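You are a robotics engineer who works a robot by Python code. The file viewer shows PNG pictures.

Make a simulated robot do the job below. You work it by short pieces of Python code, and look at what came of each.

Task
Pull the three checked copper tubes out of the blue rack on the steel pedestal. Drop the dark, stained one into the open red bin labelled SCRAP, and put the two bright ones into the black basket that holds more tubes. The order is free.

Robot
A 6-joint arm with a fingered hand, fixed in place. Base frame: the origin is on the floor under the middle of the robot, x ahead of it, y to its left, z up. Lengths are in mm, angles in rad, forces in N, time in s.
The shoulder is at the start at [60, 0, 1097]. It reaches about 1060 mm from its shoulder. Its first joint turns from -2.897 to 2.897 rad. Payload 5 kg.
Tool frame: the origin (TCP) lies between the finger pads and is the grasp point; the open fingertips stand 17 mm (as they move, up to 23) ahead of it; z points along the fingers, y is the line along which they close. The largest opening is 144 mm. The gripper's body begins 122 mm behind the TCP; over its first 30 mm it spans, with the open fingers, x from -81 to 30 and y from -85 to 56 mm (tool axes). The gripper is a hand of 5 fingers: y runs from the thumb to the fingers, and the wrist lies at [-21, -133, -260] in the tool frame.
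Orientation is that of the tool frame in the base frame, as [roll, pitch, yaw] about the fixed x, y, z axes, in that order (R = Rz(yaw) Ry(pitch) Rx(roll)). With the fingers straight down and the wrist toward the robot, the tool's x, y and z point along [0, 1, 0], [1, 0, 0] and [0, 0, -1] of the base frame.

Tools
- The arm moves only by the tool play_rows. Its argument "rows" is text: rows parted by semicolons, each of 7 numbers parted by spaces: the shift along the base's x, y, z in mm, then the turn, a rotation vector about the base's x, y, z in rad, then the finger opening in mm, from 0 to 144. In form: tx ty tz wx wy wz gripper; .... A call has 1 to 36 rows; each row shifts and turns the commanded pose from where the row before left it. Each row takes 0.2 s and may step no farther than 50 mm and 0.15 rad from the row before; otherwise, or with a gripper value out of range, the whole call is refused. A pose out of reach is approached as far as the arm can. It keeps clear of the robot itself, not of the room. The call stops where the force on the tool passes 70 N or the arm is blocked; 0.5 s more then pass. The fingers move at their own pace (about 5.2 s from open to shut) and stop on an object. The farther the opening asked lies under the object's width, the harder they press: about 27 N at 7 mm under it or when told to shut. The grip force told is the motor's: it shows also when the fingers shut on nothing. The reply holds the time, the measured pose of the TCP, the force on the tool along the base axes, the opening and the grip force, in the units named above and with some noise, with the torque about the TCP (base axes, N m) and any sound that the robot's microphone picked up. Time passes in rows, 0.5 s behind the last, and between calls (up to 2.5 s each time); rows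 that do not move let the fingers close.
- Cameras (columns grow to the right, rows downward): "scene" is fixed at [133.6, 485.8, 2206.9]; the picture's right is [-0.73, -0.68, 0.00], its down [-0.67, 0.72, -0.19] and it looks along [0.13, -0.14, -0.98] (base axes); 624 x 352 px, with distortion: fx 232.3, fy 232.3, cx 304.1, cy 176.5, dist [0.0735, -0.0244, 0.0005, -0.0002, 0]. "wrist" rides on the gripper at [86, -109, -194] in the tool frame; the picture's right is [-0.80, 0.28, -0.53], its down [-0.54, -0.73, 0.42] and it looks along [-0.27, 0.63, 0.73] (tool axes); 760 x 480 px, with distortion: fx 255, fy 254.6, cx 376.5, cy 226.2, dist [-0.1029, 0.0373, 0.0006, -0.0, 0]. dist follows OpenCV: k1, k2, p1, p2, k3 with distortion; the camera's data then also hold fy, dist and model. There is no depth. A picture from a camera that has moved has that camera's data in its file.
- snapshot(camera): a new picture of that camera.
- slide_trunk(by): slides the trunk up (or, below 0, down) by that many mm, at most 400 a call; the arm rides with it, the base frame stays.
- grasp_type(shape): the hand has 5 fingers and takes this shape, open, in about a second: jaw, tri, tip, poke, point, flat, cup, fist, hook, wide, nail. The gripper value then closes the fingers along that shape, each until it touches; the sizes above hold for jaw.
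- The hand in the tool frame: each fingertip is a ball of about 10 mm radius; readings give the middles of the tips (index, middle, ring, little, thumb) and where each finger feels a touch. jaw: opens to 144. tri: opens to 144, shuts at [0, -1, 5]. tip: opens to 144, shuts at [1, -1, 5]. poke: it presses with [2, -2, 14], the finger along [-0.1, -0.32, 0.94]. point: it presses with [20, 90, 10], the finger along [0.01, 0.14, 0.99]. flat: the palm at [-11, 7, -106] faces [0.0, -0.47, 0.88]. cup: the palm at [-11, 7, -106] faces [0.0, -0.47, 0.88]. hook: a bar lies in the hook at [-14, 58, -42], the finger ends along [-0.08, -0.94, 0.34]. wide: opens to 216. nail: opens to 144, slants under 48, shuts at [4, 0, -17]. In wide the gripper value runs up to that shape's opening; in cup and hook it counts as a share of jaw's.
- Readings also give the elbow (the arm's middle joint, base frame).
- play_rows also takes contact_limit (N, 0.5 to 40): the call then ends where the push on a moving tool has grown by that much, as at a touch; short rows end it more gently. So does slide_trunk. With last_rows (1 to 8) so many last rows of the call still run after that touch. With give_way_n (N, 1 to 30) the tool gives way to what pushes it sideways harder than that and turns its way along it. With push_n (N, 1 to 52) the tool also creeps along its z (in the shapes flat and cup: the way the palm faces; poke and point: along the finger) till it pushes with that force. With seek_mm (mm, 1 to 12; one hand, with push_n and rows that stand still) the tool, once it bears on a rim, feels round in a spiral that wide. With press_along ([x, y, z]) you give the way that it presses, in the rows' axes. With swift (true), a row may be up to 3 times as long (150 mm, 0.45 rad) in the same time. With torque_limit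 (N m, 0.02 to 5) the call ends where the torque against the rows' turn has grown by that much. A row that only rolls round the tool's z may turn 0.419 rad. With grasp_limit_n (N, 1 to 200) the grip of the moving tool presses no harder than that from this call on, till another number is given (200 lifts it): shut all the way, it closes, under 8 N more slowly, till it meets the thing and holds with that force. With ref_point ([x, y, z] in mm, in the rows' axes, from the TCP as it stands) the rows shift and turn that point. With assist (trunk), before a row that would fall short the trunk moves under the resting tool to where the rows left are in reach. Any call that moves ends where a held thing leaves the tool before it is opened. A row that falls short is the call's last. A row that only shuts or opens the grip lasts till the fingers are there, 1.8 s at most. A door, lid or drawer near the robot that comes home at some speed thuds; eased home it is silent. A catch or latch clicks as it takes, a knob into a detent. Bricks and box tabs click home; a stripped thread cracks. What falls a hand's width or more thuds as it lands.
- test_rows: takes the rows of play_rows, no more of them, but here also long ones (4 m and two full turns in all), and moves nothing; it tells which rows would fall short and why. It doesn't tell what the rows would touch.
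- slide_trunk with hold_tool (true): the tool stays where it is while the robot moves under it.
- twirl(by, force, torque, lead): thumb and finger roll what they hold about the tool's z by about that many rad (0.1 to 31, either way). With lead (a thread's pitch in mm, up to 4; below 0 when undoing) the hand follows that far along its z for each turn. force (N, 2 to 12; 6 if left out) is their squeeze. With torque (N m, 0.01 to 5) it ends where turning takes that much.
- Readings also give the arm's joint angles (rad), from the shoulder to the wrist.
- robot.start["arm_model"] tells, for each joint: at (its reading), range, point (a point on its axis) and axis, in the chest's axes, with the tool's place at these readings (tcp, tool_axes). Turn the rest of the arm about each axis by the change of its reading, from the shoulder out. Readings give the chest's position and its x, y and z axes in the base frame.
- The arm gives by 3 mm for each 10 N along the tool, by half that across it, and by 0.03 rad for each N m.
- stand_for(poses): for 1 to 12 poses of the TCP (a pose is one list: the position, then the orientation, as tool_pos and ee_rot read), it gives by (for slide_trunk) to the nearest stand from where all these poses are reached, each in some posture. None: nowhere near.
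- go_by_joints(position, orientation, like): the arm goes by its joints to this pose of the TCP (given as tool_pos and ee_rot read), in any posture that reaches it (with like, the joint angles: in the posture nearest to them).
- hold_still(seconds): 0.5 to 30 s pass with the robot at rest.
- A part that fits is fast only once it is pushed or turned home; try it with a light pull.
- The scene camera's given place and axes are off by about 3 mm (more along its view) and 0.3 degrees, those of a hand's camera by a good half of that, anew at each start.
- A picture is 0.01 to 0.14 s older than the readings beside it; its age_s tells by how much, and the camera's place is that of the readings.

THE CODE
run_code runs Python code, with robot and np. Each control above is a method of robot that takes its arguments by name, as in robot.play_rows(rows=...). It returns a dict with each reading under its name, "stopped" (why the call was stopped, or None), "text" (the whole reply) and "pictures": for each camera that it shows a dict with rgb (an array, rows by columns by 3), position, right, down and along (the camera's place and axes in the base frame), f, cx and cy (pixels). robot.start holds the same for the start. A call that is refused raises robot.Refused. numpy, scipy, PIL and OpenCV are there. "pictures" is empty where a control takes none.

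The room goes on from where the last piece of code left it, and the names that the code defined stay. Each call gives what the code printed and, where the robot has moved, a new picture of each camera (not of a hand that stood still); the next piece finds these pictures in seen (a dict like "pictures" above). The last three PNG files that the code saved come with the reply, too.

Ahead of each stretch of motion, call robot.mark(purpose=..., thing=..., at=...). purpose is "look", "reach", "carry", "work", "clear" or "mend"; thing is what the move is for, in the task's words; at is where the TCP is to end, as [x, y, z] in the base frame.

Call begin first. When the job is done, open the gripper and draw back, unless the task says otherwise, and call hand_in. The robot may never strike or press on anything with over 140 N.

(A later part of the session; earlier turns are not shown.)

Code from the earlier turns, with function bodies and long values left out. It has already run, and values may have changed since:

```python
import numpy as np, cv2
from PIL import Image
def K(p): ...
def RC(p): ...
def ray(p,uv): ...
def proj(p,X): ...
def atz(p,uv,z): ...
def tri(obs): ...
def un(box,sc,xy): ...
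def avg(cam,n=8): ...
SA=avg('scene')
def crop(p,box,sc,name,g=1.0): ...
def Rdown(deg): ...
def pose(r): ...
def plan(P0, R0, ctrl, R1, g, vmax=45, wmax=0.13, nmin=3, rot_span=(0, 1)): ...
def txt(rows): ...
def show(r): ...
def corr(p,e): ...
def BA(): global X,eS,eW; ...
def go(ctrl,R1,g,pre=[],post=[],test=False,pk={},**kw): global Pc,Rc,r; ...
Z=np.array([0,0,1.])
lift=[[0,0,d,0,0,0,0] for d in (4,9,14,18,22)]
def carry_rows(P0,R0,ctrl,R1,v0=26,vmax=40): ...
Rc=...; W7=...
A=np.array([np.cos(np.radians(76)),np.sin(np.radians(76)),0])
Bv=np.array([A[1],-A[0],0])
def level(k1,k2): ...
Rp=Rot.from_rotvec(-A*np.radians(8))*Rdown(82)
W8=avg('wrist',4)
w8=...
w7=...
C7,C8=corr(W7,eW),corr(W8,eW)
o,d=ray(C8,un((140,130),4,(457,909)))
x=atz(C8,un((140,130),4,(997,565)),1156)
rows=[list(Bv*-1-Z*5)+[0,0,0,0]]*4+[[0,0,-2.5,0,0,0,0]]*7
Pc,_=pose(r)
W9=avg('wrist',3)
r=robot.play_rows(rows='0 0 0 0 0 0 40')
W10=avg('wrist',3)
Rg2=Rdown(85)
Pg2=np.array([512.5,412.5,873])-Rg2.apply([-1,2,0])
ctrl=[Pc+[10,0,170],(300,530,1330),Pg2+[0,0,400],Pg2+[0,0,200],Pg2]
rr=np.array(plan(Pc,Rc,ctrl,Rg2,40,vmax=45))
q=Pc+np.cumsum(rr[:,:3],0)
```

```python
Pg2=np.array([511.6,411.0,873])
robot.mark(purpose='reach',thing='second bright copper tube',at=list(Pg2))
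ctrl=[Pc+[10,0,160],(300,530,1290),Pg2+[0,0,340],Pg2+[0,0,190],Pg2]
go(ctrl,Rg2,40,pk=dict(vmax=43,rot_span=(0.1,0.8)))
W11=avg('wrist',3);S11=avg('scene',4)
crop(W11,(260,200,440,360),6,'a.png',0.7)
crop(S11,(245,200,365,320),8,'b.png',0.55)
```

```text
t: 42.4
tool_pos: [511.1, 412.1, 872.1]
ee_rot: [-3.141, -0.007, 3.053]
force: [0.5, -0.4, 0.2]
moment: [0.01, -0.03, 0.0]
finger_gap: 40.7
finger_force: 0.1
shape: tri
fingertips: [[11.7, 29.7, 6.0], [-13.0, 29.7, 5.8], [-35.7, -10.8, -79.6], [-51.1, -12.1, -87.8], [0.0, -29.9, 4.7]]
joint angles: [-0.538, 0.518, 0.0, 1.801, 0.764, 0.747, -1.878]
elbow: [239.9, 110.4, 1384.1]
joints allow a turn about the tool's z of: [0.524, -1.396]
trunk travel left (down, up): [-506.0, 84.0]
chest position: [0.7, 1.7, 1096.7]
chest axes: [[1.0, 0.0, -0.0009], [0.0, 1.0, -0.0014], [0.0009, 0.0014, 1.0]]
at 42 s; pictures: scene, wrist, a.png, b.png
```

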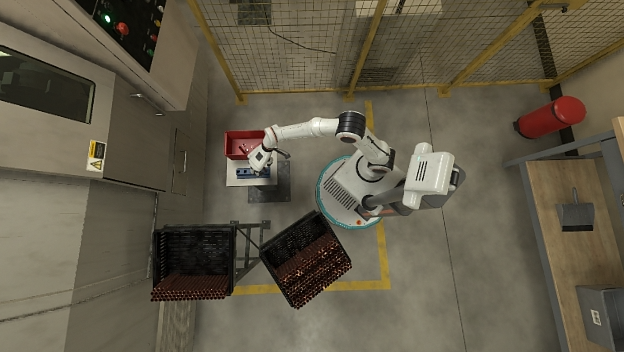

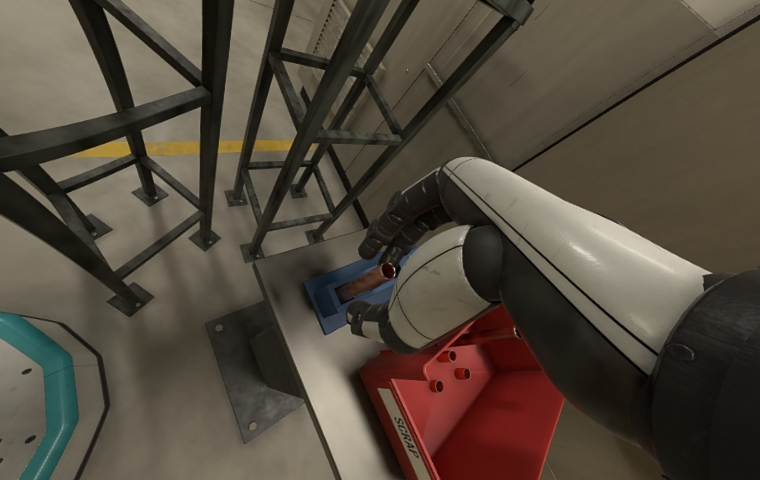

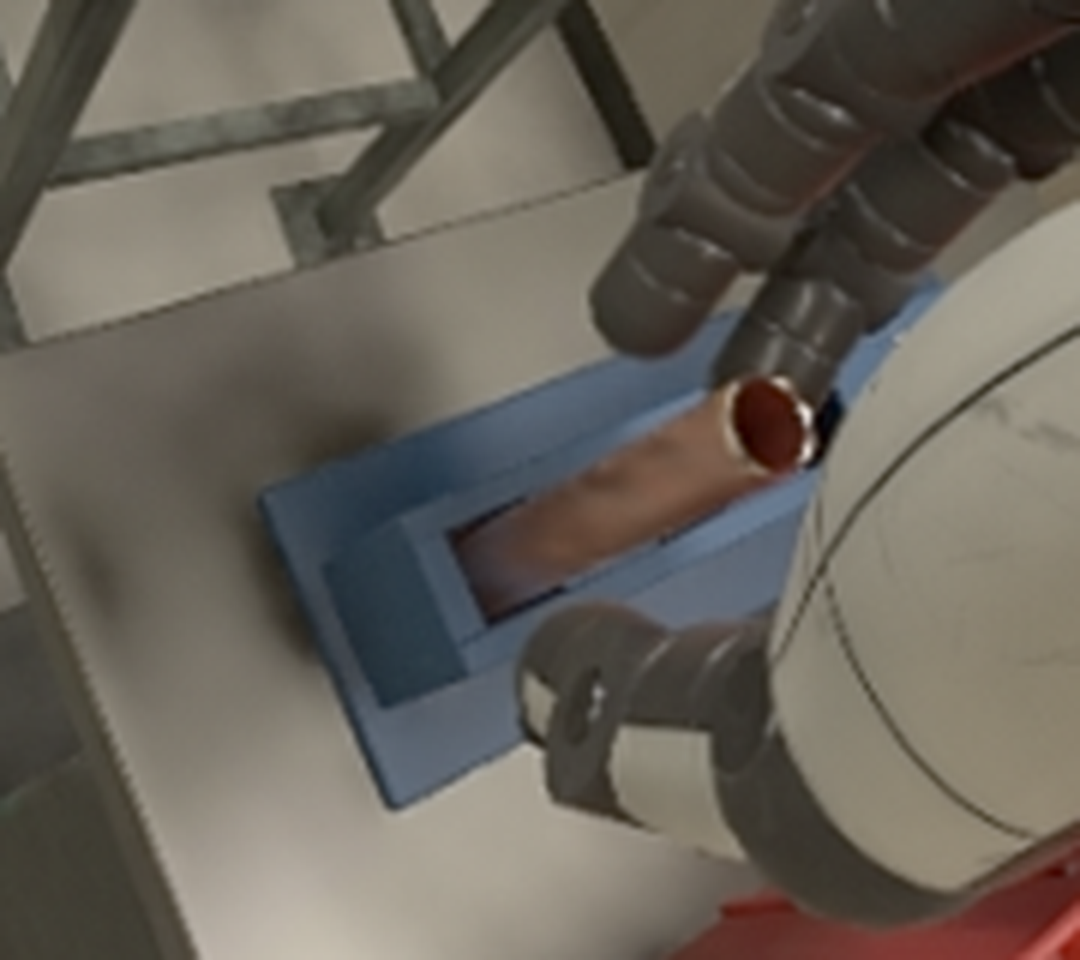

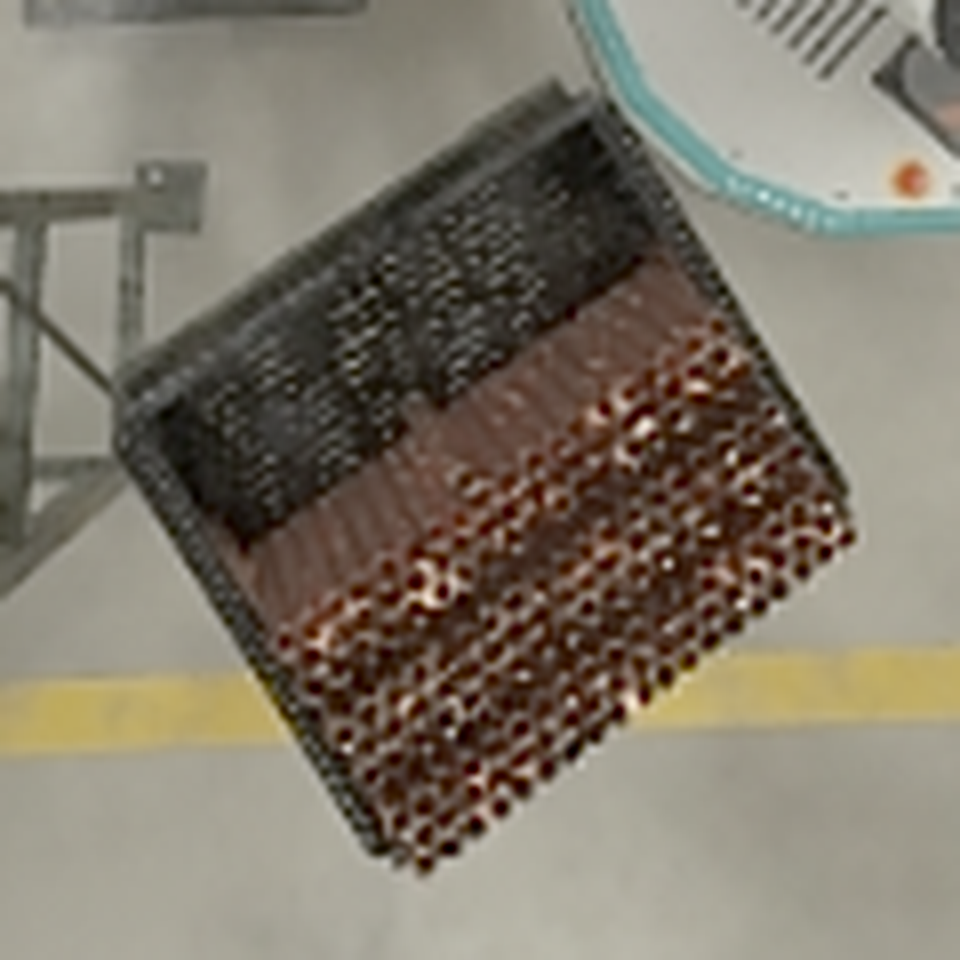

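```python
Pp2=A*520+Bv*-91+Z*1130
cr=carry_rows(Pc+[0,0,67],Rc,[Pc+[0,0,330],(300,470,1390),Pp2+[0,0,260],Pp2+[0,0,150],Pp2],Rp,vmax=42)
rows=lift+cr
q=Pc+np.cumsum(np.array(rows)[:,:3],0);print(np.c_[q@A,q@Bv,q[:,2]].round())
zmin=np.interp([-40,0,40],(q@Bv)[::-1],q[::-1,2]).min()-112;print('tube end over rim',zmin)
t=robot.test_rows(rows=txt(rows))['text'];print(len(rows),t)
if zmin>1150 and t.startswith('every'):
    r=robot.play_rows(rows='0 0 0 0 0 0 0; 0 0 0 0 0 0 0',grasp_limit_n=16);show(r)
    if r['finger_gap']>2 and r['finger_force']>8:
        robot.mark(purpose='carry',thing='second bright copper tube',at=list((Pp2-Z*22).round()))
        r=robot.play_rows(rows=txt(rows));show(r)
        Pc,Rc=(Pp2,Rp) if not r['stopped'] else pose(r)
        W12=avg('wrist',3);crop(W12,(240,190,440,370),5,'a.png',0.55)
```

```text
[[ 523.  397.  877.]
 [ 523.  397.  886.]
 [ 523.  397.  900.]
 [ 523.  397.  918.]
 [ 523.  397.  940.]
 [ 523.  396.  966.]
 [ 523.  393.  995.]
 [ 523.  387. 1028.]
 [ 523.  377. 1064.]
 [ 523.  361. 1102.]
 [ 523.  342. 1138.]
 [ 524.  318. 1172.]
 [ 524.  292. 1204.]
 [ 524.  262. 1233.]
 [ 524.  230. 1258.]
 [ 524.  195. 1281.]
 [ 524.  158. 1299.]
 [ 524.  119. 1313.]
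 [ 523.   79. 1322.]
 [ 523.   38. 1325.]
 [ 522.   -3. 1319.]
 [ 521.  -40. 1301.]
 [ 521.  -66. 1273.]
 [ 520.  -80. 1243.]
 [ 520.  -87. 1214.]
 [ 520.  -90. 1189.]
 [ 520.  -91. 1168.]
 [ 520.  -91. 1152.]
 [ 520.  -91. 1140.]
 [ 520.  -91. 1133.]
 [ 520.  -91. 1130.]]
tube end over rim 1188.5263352841005
31 every row is in reach
fingertips at the last pose, as now bent (base frame): [[31.0, 558.0, 1121.0], [56.0, 554.0, 1125.0], [62.0, 514.0, 1212.0], [75.0, 510.0, 1223.0], [34.0, 496.0, 1126.0]]
t: 44.7
tool_pos: [511.5, 412.4, 871.6]
ee_rot: [3.141, -0.007, 3.053]
force: [0.1, 0.1, -0.1]
mean force: [0.15, 0.26, 0.3]
moment: [0.04, -0.01, 0.0]
finger_gap: 5.7
finger_force: 16.0
shape: tri
fingertips: [[12.5, 7.5, 4.3], [-11.9, 10.0, 6.6], [-34.7, -9.9, -87.0], [-50.5, -9.6, -95.0], [-0.2, -16.5, 3.2]]
touch: [[5.8, 4.2, 5.5], [-6.8, 5.5, 6.0], -, -, [0.4, -7.8, 2.6]]
joint angles: [-0.538, 0.52, 0.0, 1.799, 0.766, 0.747, -1.878]
elbow: [239.9, 110.4, 1384.1]
joints allow a turn about the tool's z of: [0.524, -1.396]
trunk travel left (down, up): [-506.0, 84.0]
chest position: [0.9, 1.8, 1096.6]
chest axes: [[1.0, 0.0, -0.0011], [0.0, 1.0, -0.0015], [0.0011, 0.0015, 1.0]]
t: 52.0
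tool_pos: [38.2, 527.1, 1129.3]
ee_rot: [-3.128, 0.132, 3.004]
force: [0.2, 0.0, -0.9]
moment: [-0.04, 0.02, -0.04]
finger_gap: 5.3
finger_force: 16.0
shape: tri
fingertips: [[12.6, 8.0, 5.3], [-12.2, 9.8, 5.0], [-35.8, -5.7, -93.0], [-52.5, -6.5, -100.0], [-0.2, -16.5, 3.2]]
touch: [[5.9, 3.8, 6.1], [-6.7, 5.5, 4.0], -, -, [-0.6, -6.7, 3.9]]
joint angles: [-1.703, -0.129, 0.0, 1.941, -0.621, 0.897, 0.192]
elbow: [61.6, -7.4, 1452.7]
joints allow a turn about the tool's z of: [0.524, -2.094]
trunk travel left (down, up): [-506.0, 84.0]
chest position: [-0.7, 2.0, 1097.3]
chest axes: [[1.0, 0.0, 0.0005], [0.0, 1.0, -0.0015], [-0.0005, 0.0015, 1.0]]
at 52 s; pictures: scene, wrist, a.png
```

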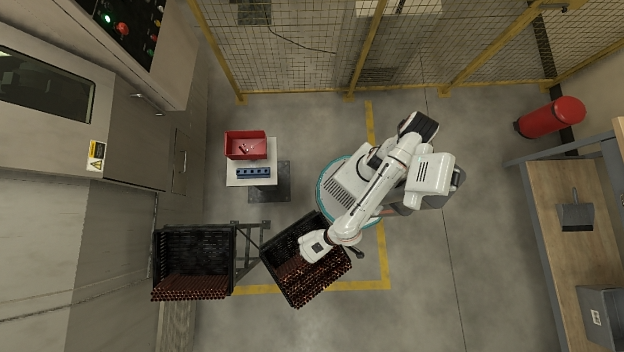

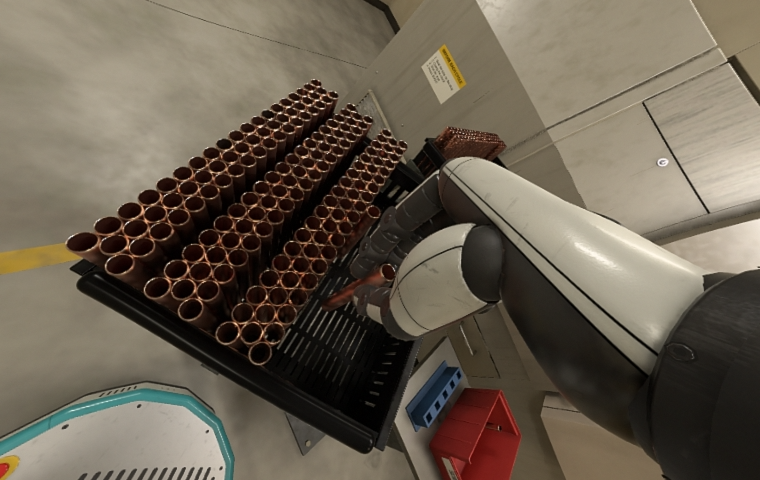

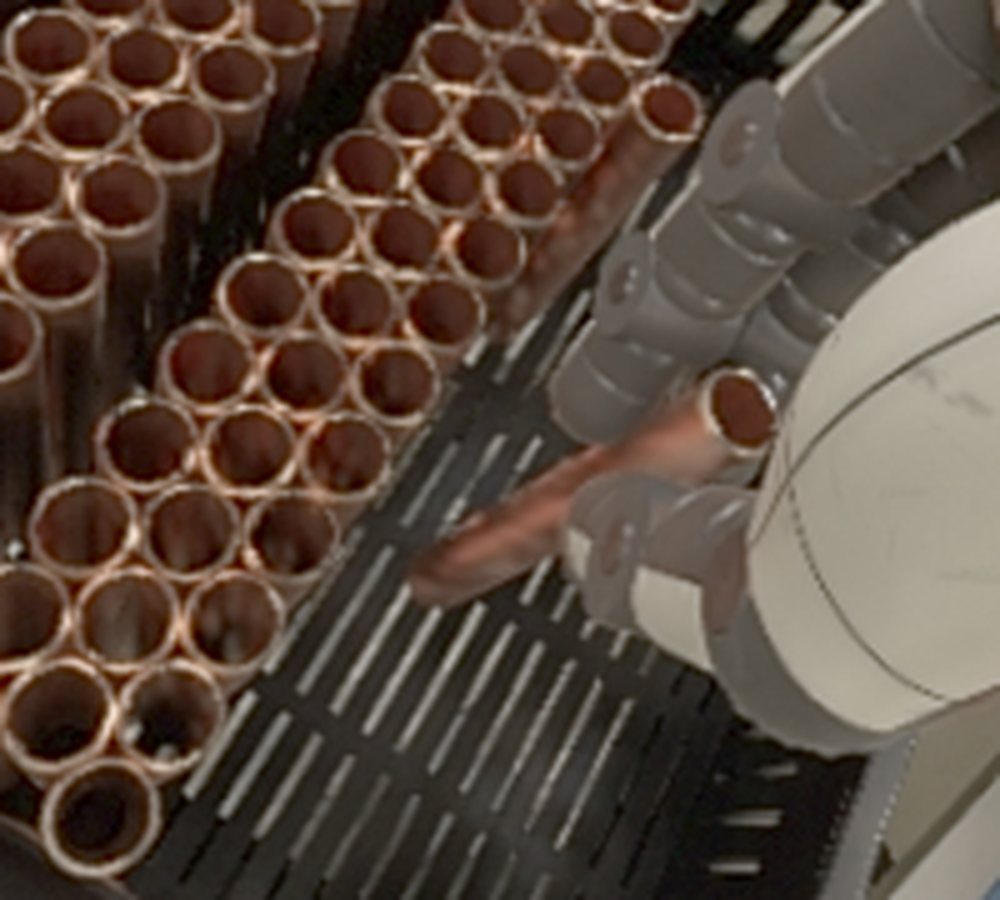

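```python
rows=[list(Bv*-0.75-Z*4.5)+[0,0,0,0]]*4+[[0,0,-2.5,0,0,0,0]]*5
r=robot.play_rows(rows=txt(rows),contact_limit=2.5);show(r)
Pc,_=pose(r)
if Pc[2]<1113:
    robot.mark(purpose='clear',thing='second bright copper tube',at=list(Pc.round()))
    r=robot.play_rows(rows='0 0 0 0 0 0 40');show(r)
W13=avg('wrist',3);crop(W13,(240,170,440,370),5,'a.png',0.55)
```

```text
t: 54.1
tool_pos: [34.1, 526.3, 1097.9]
ee_rot: [-3.128, 0.132, 3.004]
force: [-0.8, 0.5, 0.4]
moment: [0.01, 0.03, -0.01]
finger_gap: 4.2
finger_force: 15.9
shape: tri
fingertips: [[12.6, 8.0, 5.3], [-12.2, 9.8, 5.0], [-35.8, -5.7, -93.0], [-52.5, -6.5, -100.0], [0.2, -16.5, 4.3]]
touch: [[6.0, 4.7, 6.4], [-7.0, 5.0, 4.6], -, -, [-0.3, -8.0, 4.5]]
joint angles: [-1.71, -0.11, 0.0, 1.997, -0.637, 0.819, 0.269]
elbow: [60.9, 1.5, 1454.0]
joints allow a turn about the tool's z of: [0.349, -2.269]
trunk travel left (down, up): [-506.0, 84.0]
chest position: [-0.8, 2.0, 1097.3]
chest axes: [[1.0, 0.0, 0.0005], [0.0, 1.0, -0.0015], [-0.0005, 0.0015, 1.0]]
t: 55.8
tool_pos: [34.2, 526.3, 1097.9]
ee_rot: [-3.128, 0.132, 3.004]
force: [0.4, 0.0, 0.9]
mean force: [-0.13, 0.14, 0.28]
moment: [0.02, 0.0, -0.01]
finger_gap: 40.7
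finger_force: 0.1
shape: tri
fingertips: [[12.6, 29.7, 6.4], [-12.0, 30.8, 6.6], [-35.7, -10.4, -78.8], [-51.9, -10.6, -90.7], [0.6, -30.9, 4.6]]
joint angles: [-1.71, -0.11, 0.0, 1.997, -0.637, 0.819, 0.269]
elbow: [60.9, 1.5, 1454.0]
joints allow a turn about the tool's z of: [0.349, -2.269]
trunk travel left (down, up): [-506.0, 84.0]
chest position: [-0.8, 2.0, 1097.3]
chest axes: [[1.0, 0.0, 0.0005], [0.0, 1.0, -0.0015], [-0.0005, 0.0015, 1.0]]
at 56 s; pictures: scene, wrist, a.png
```

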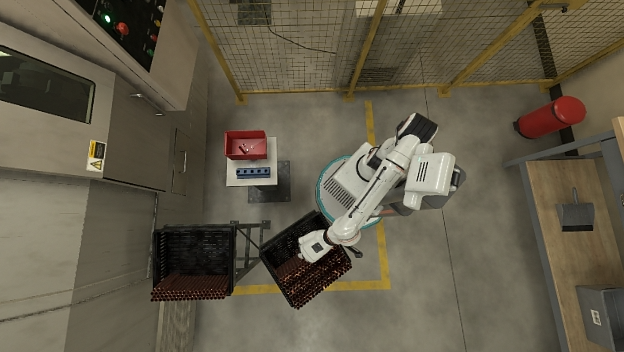

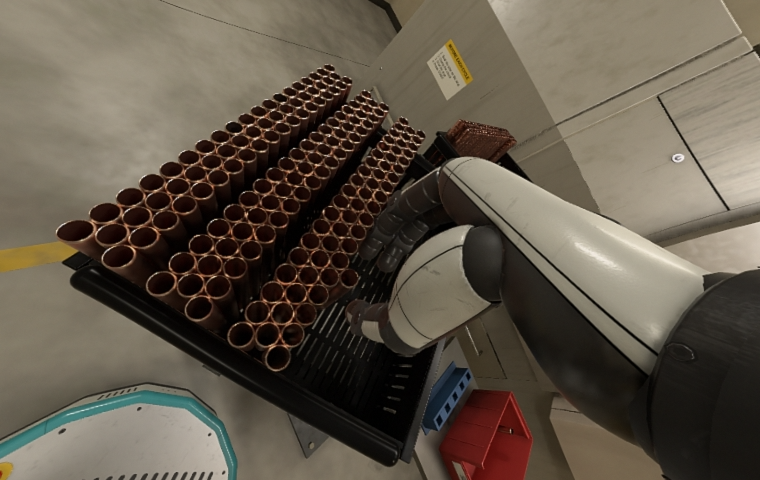

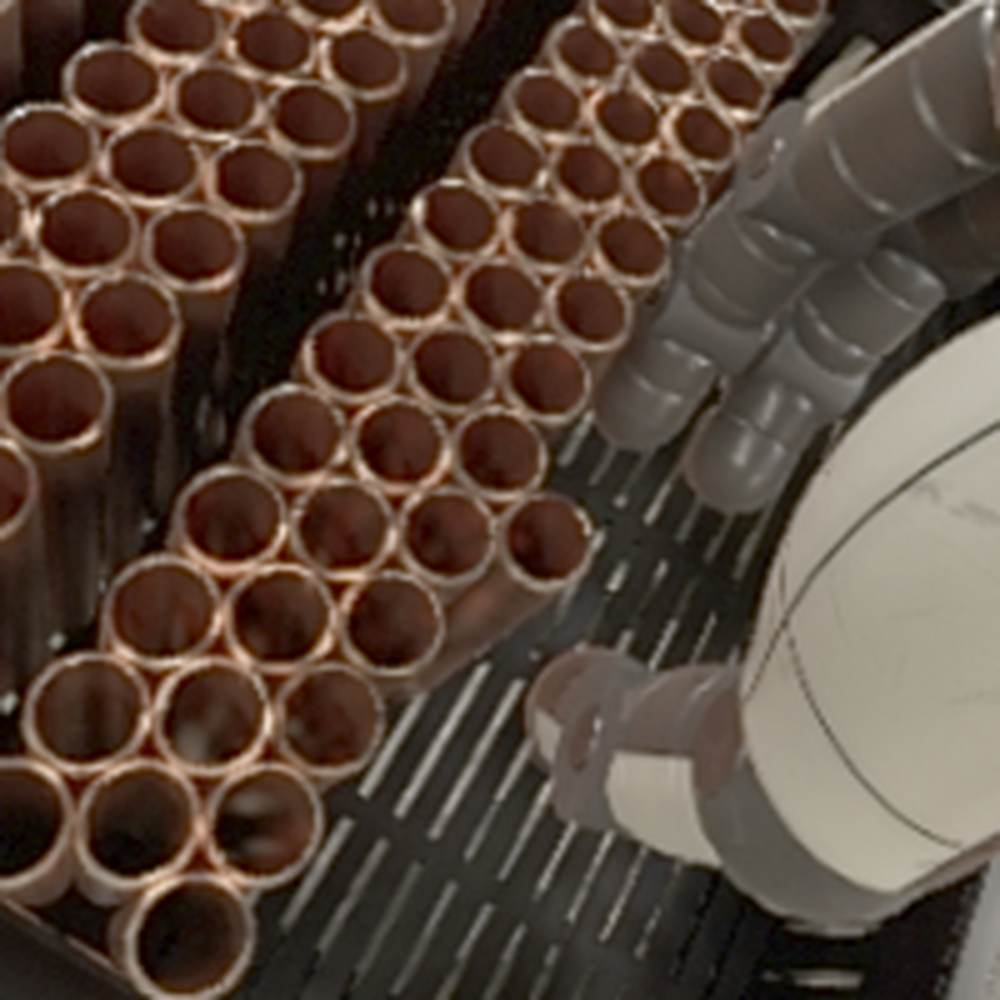

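```python
Pe=np.array([185,500,1320.])
robot.mark(purpose='clear',thing='black basket with more tubes',at=list(Pe))
rows=plan(Pc,Rc,[Pc+[8,0,150],Pc+[40,-8,215],Pe],Rdown(90),40,vmax=28,rot_span=(0.25,1))
z=Pc[2]
for x in rows:
    if z>1175:x[6]=144
    z+=x[2]
rows+=[[0,0,0,0,0,0,144]]
r=robot.play_rows(rows=txt(rows));show(r)
W14=avg('wrist',4);S14=avg('scene',6)
crop(W14,(0,90,400,400),3,'a.png',0.55)
a=crop(SA,(210,115,365,320),4,'b.png',0.65);b=crop(S14,(210,115,365,320),4,'b.png',0.65)
Image.fromarray(np.hstack([np.array(a),np.array(b)])).save('b.png')
```

```text
t: 59.2
tool_pos: [185.8, 500.1, 1322.6]
ee_rot: [-3.142, -0.005, 3.142]
force: [0.5, -0.3, 0.2]
moment: [0.0, -0.03, -0.01]
finger_gap: 140.0
finger_force: 0.0
shape: tri
fingertips: [[13.0, 80.6, 4.6], [-12.1, 80.9, 5.8], [-34.8, -9.7, -78.1], [-50.4, -11.2, -88.6], [0.1, -82.5, 3.0]]
joint angles: [-1.185, -0.101, 0.0, 1.447, -0.155, 1.417, -0.81]
elbow: [63.5, 4.5, 1454.0]
joints allow a turn about the tool's z of: [1.92, -1.396]
trunk travel left (down, up): [-506.0, 84.0]
chest position: [-0.3, 1.9, 1097.3]
chest axes: [[1.0, 0.0, 0.0001], [0.0, 1.0, -0.0014], [-0.0001, 0.0014, 1.0]]
at 59 s; pictures: scene, wrist, a.png, b.png
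```

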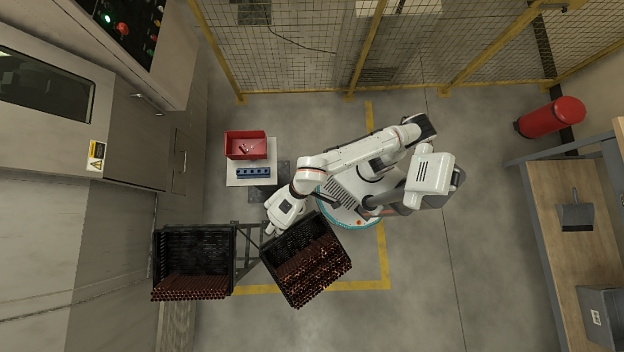

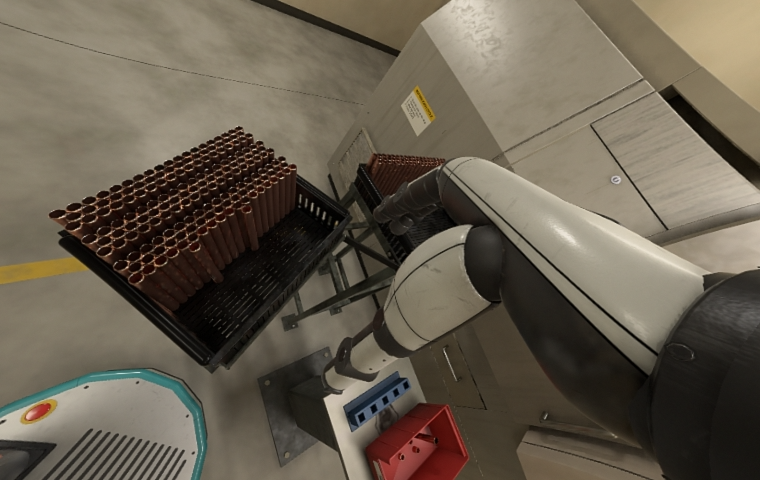

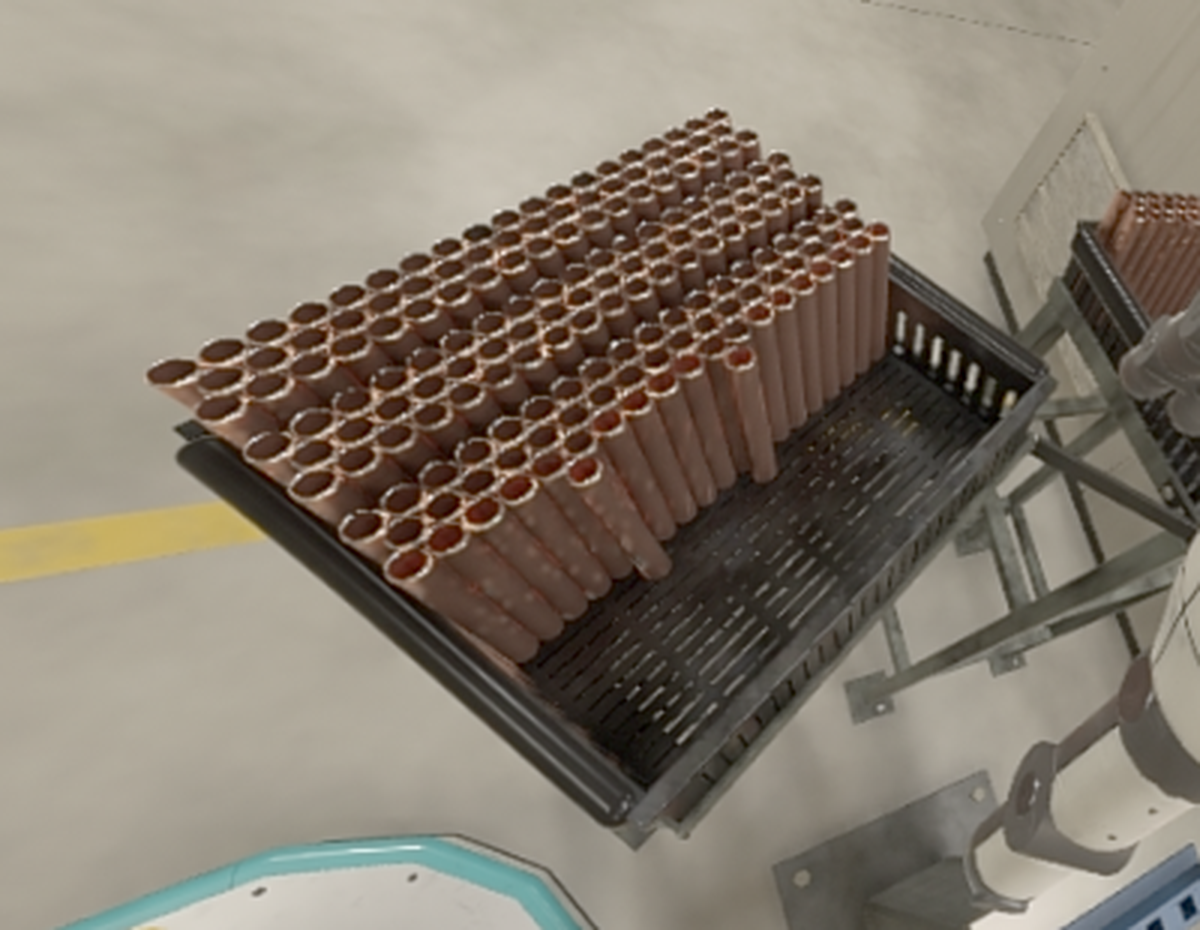

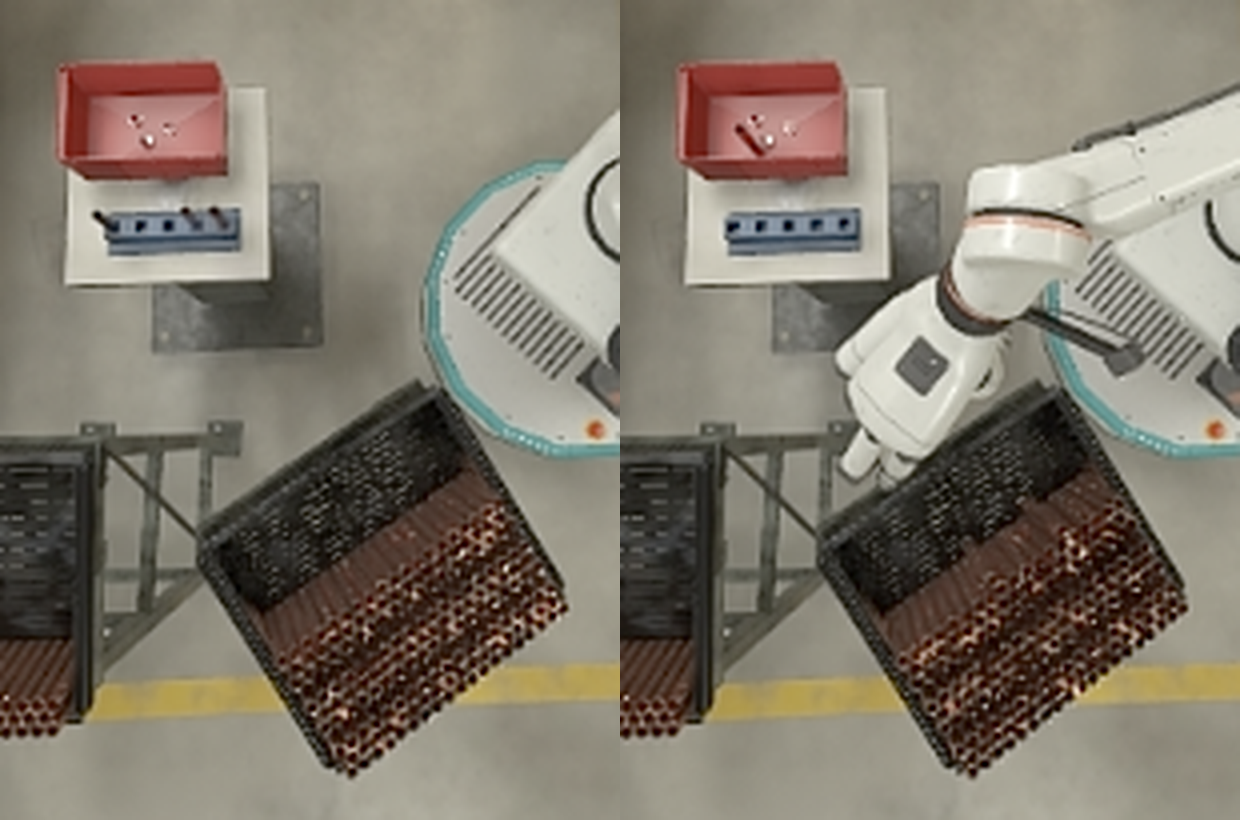

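Request:
hand_in()

```text
Handed in.
```

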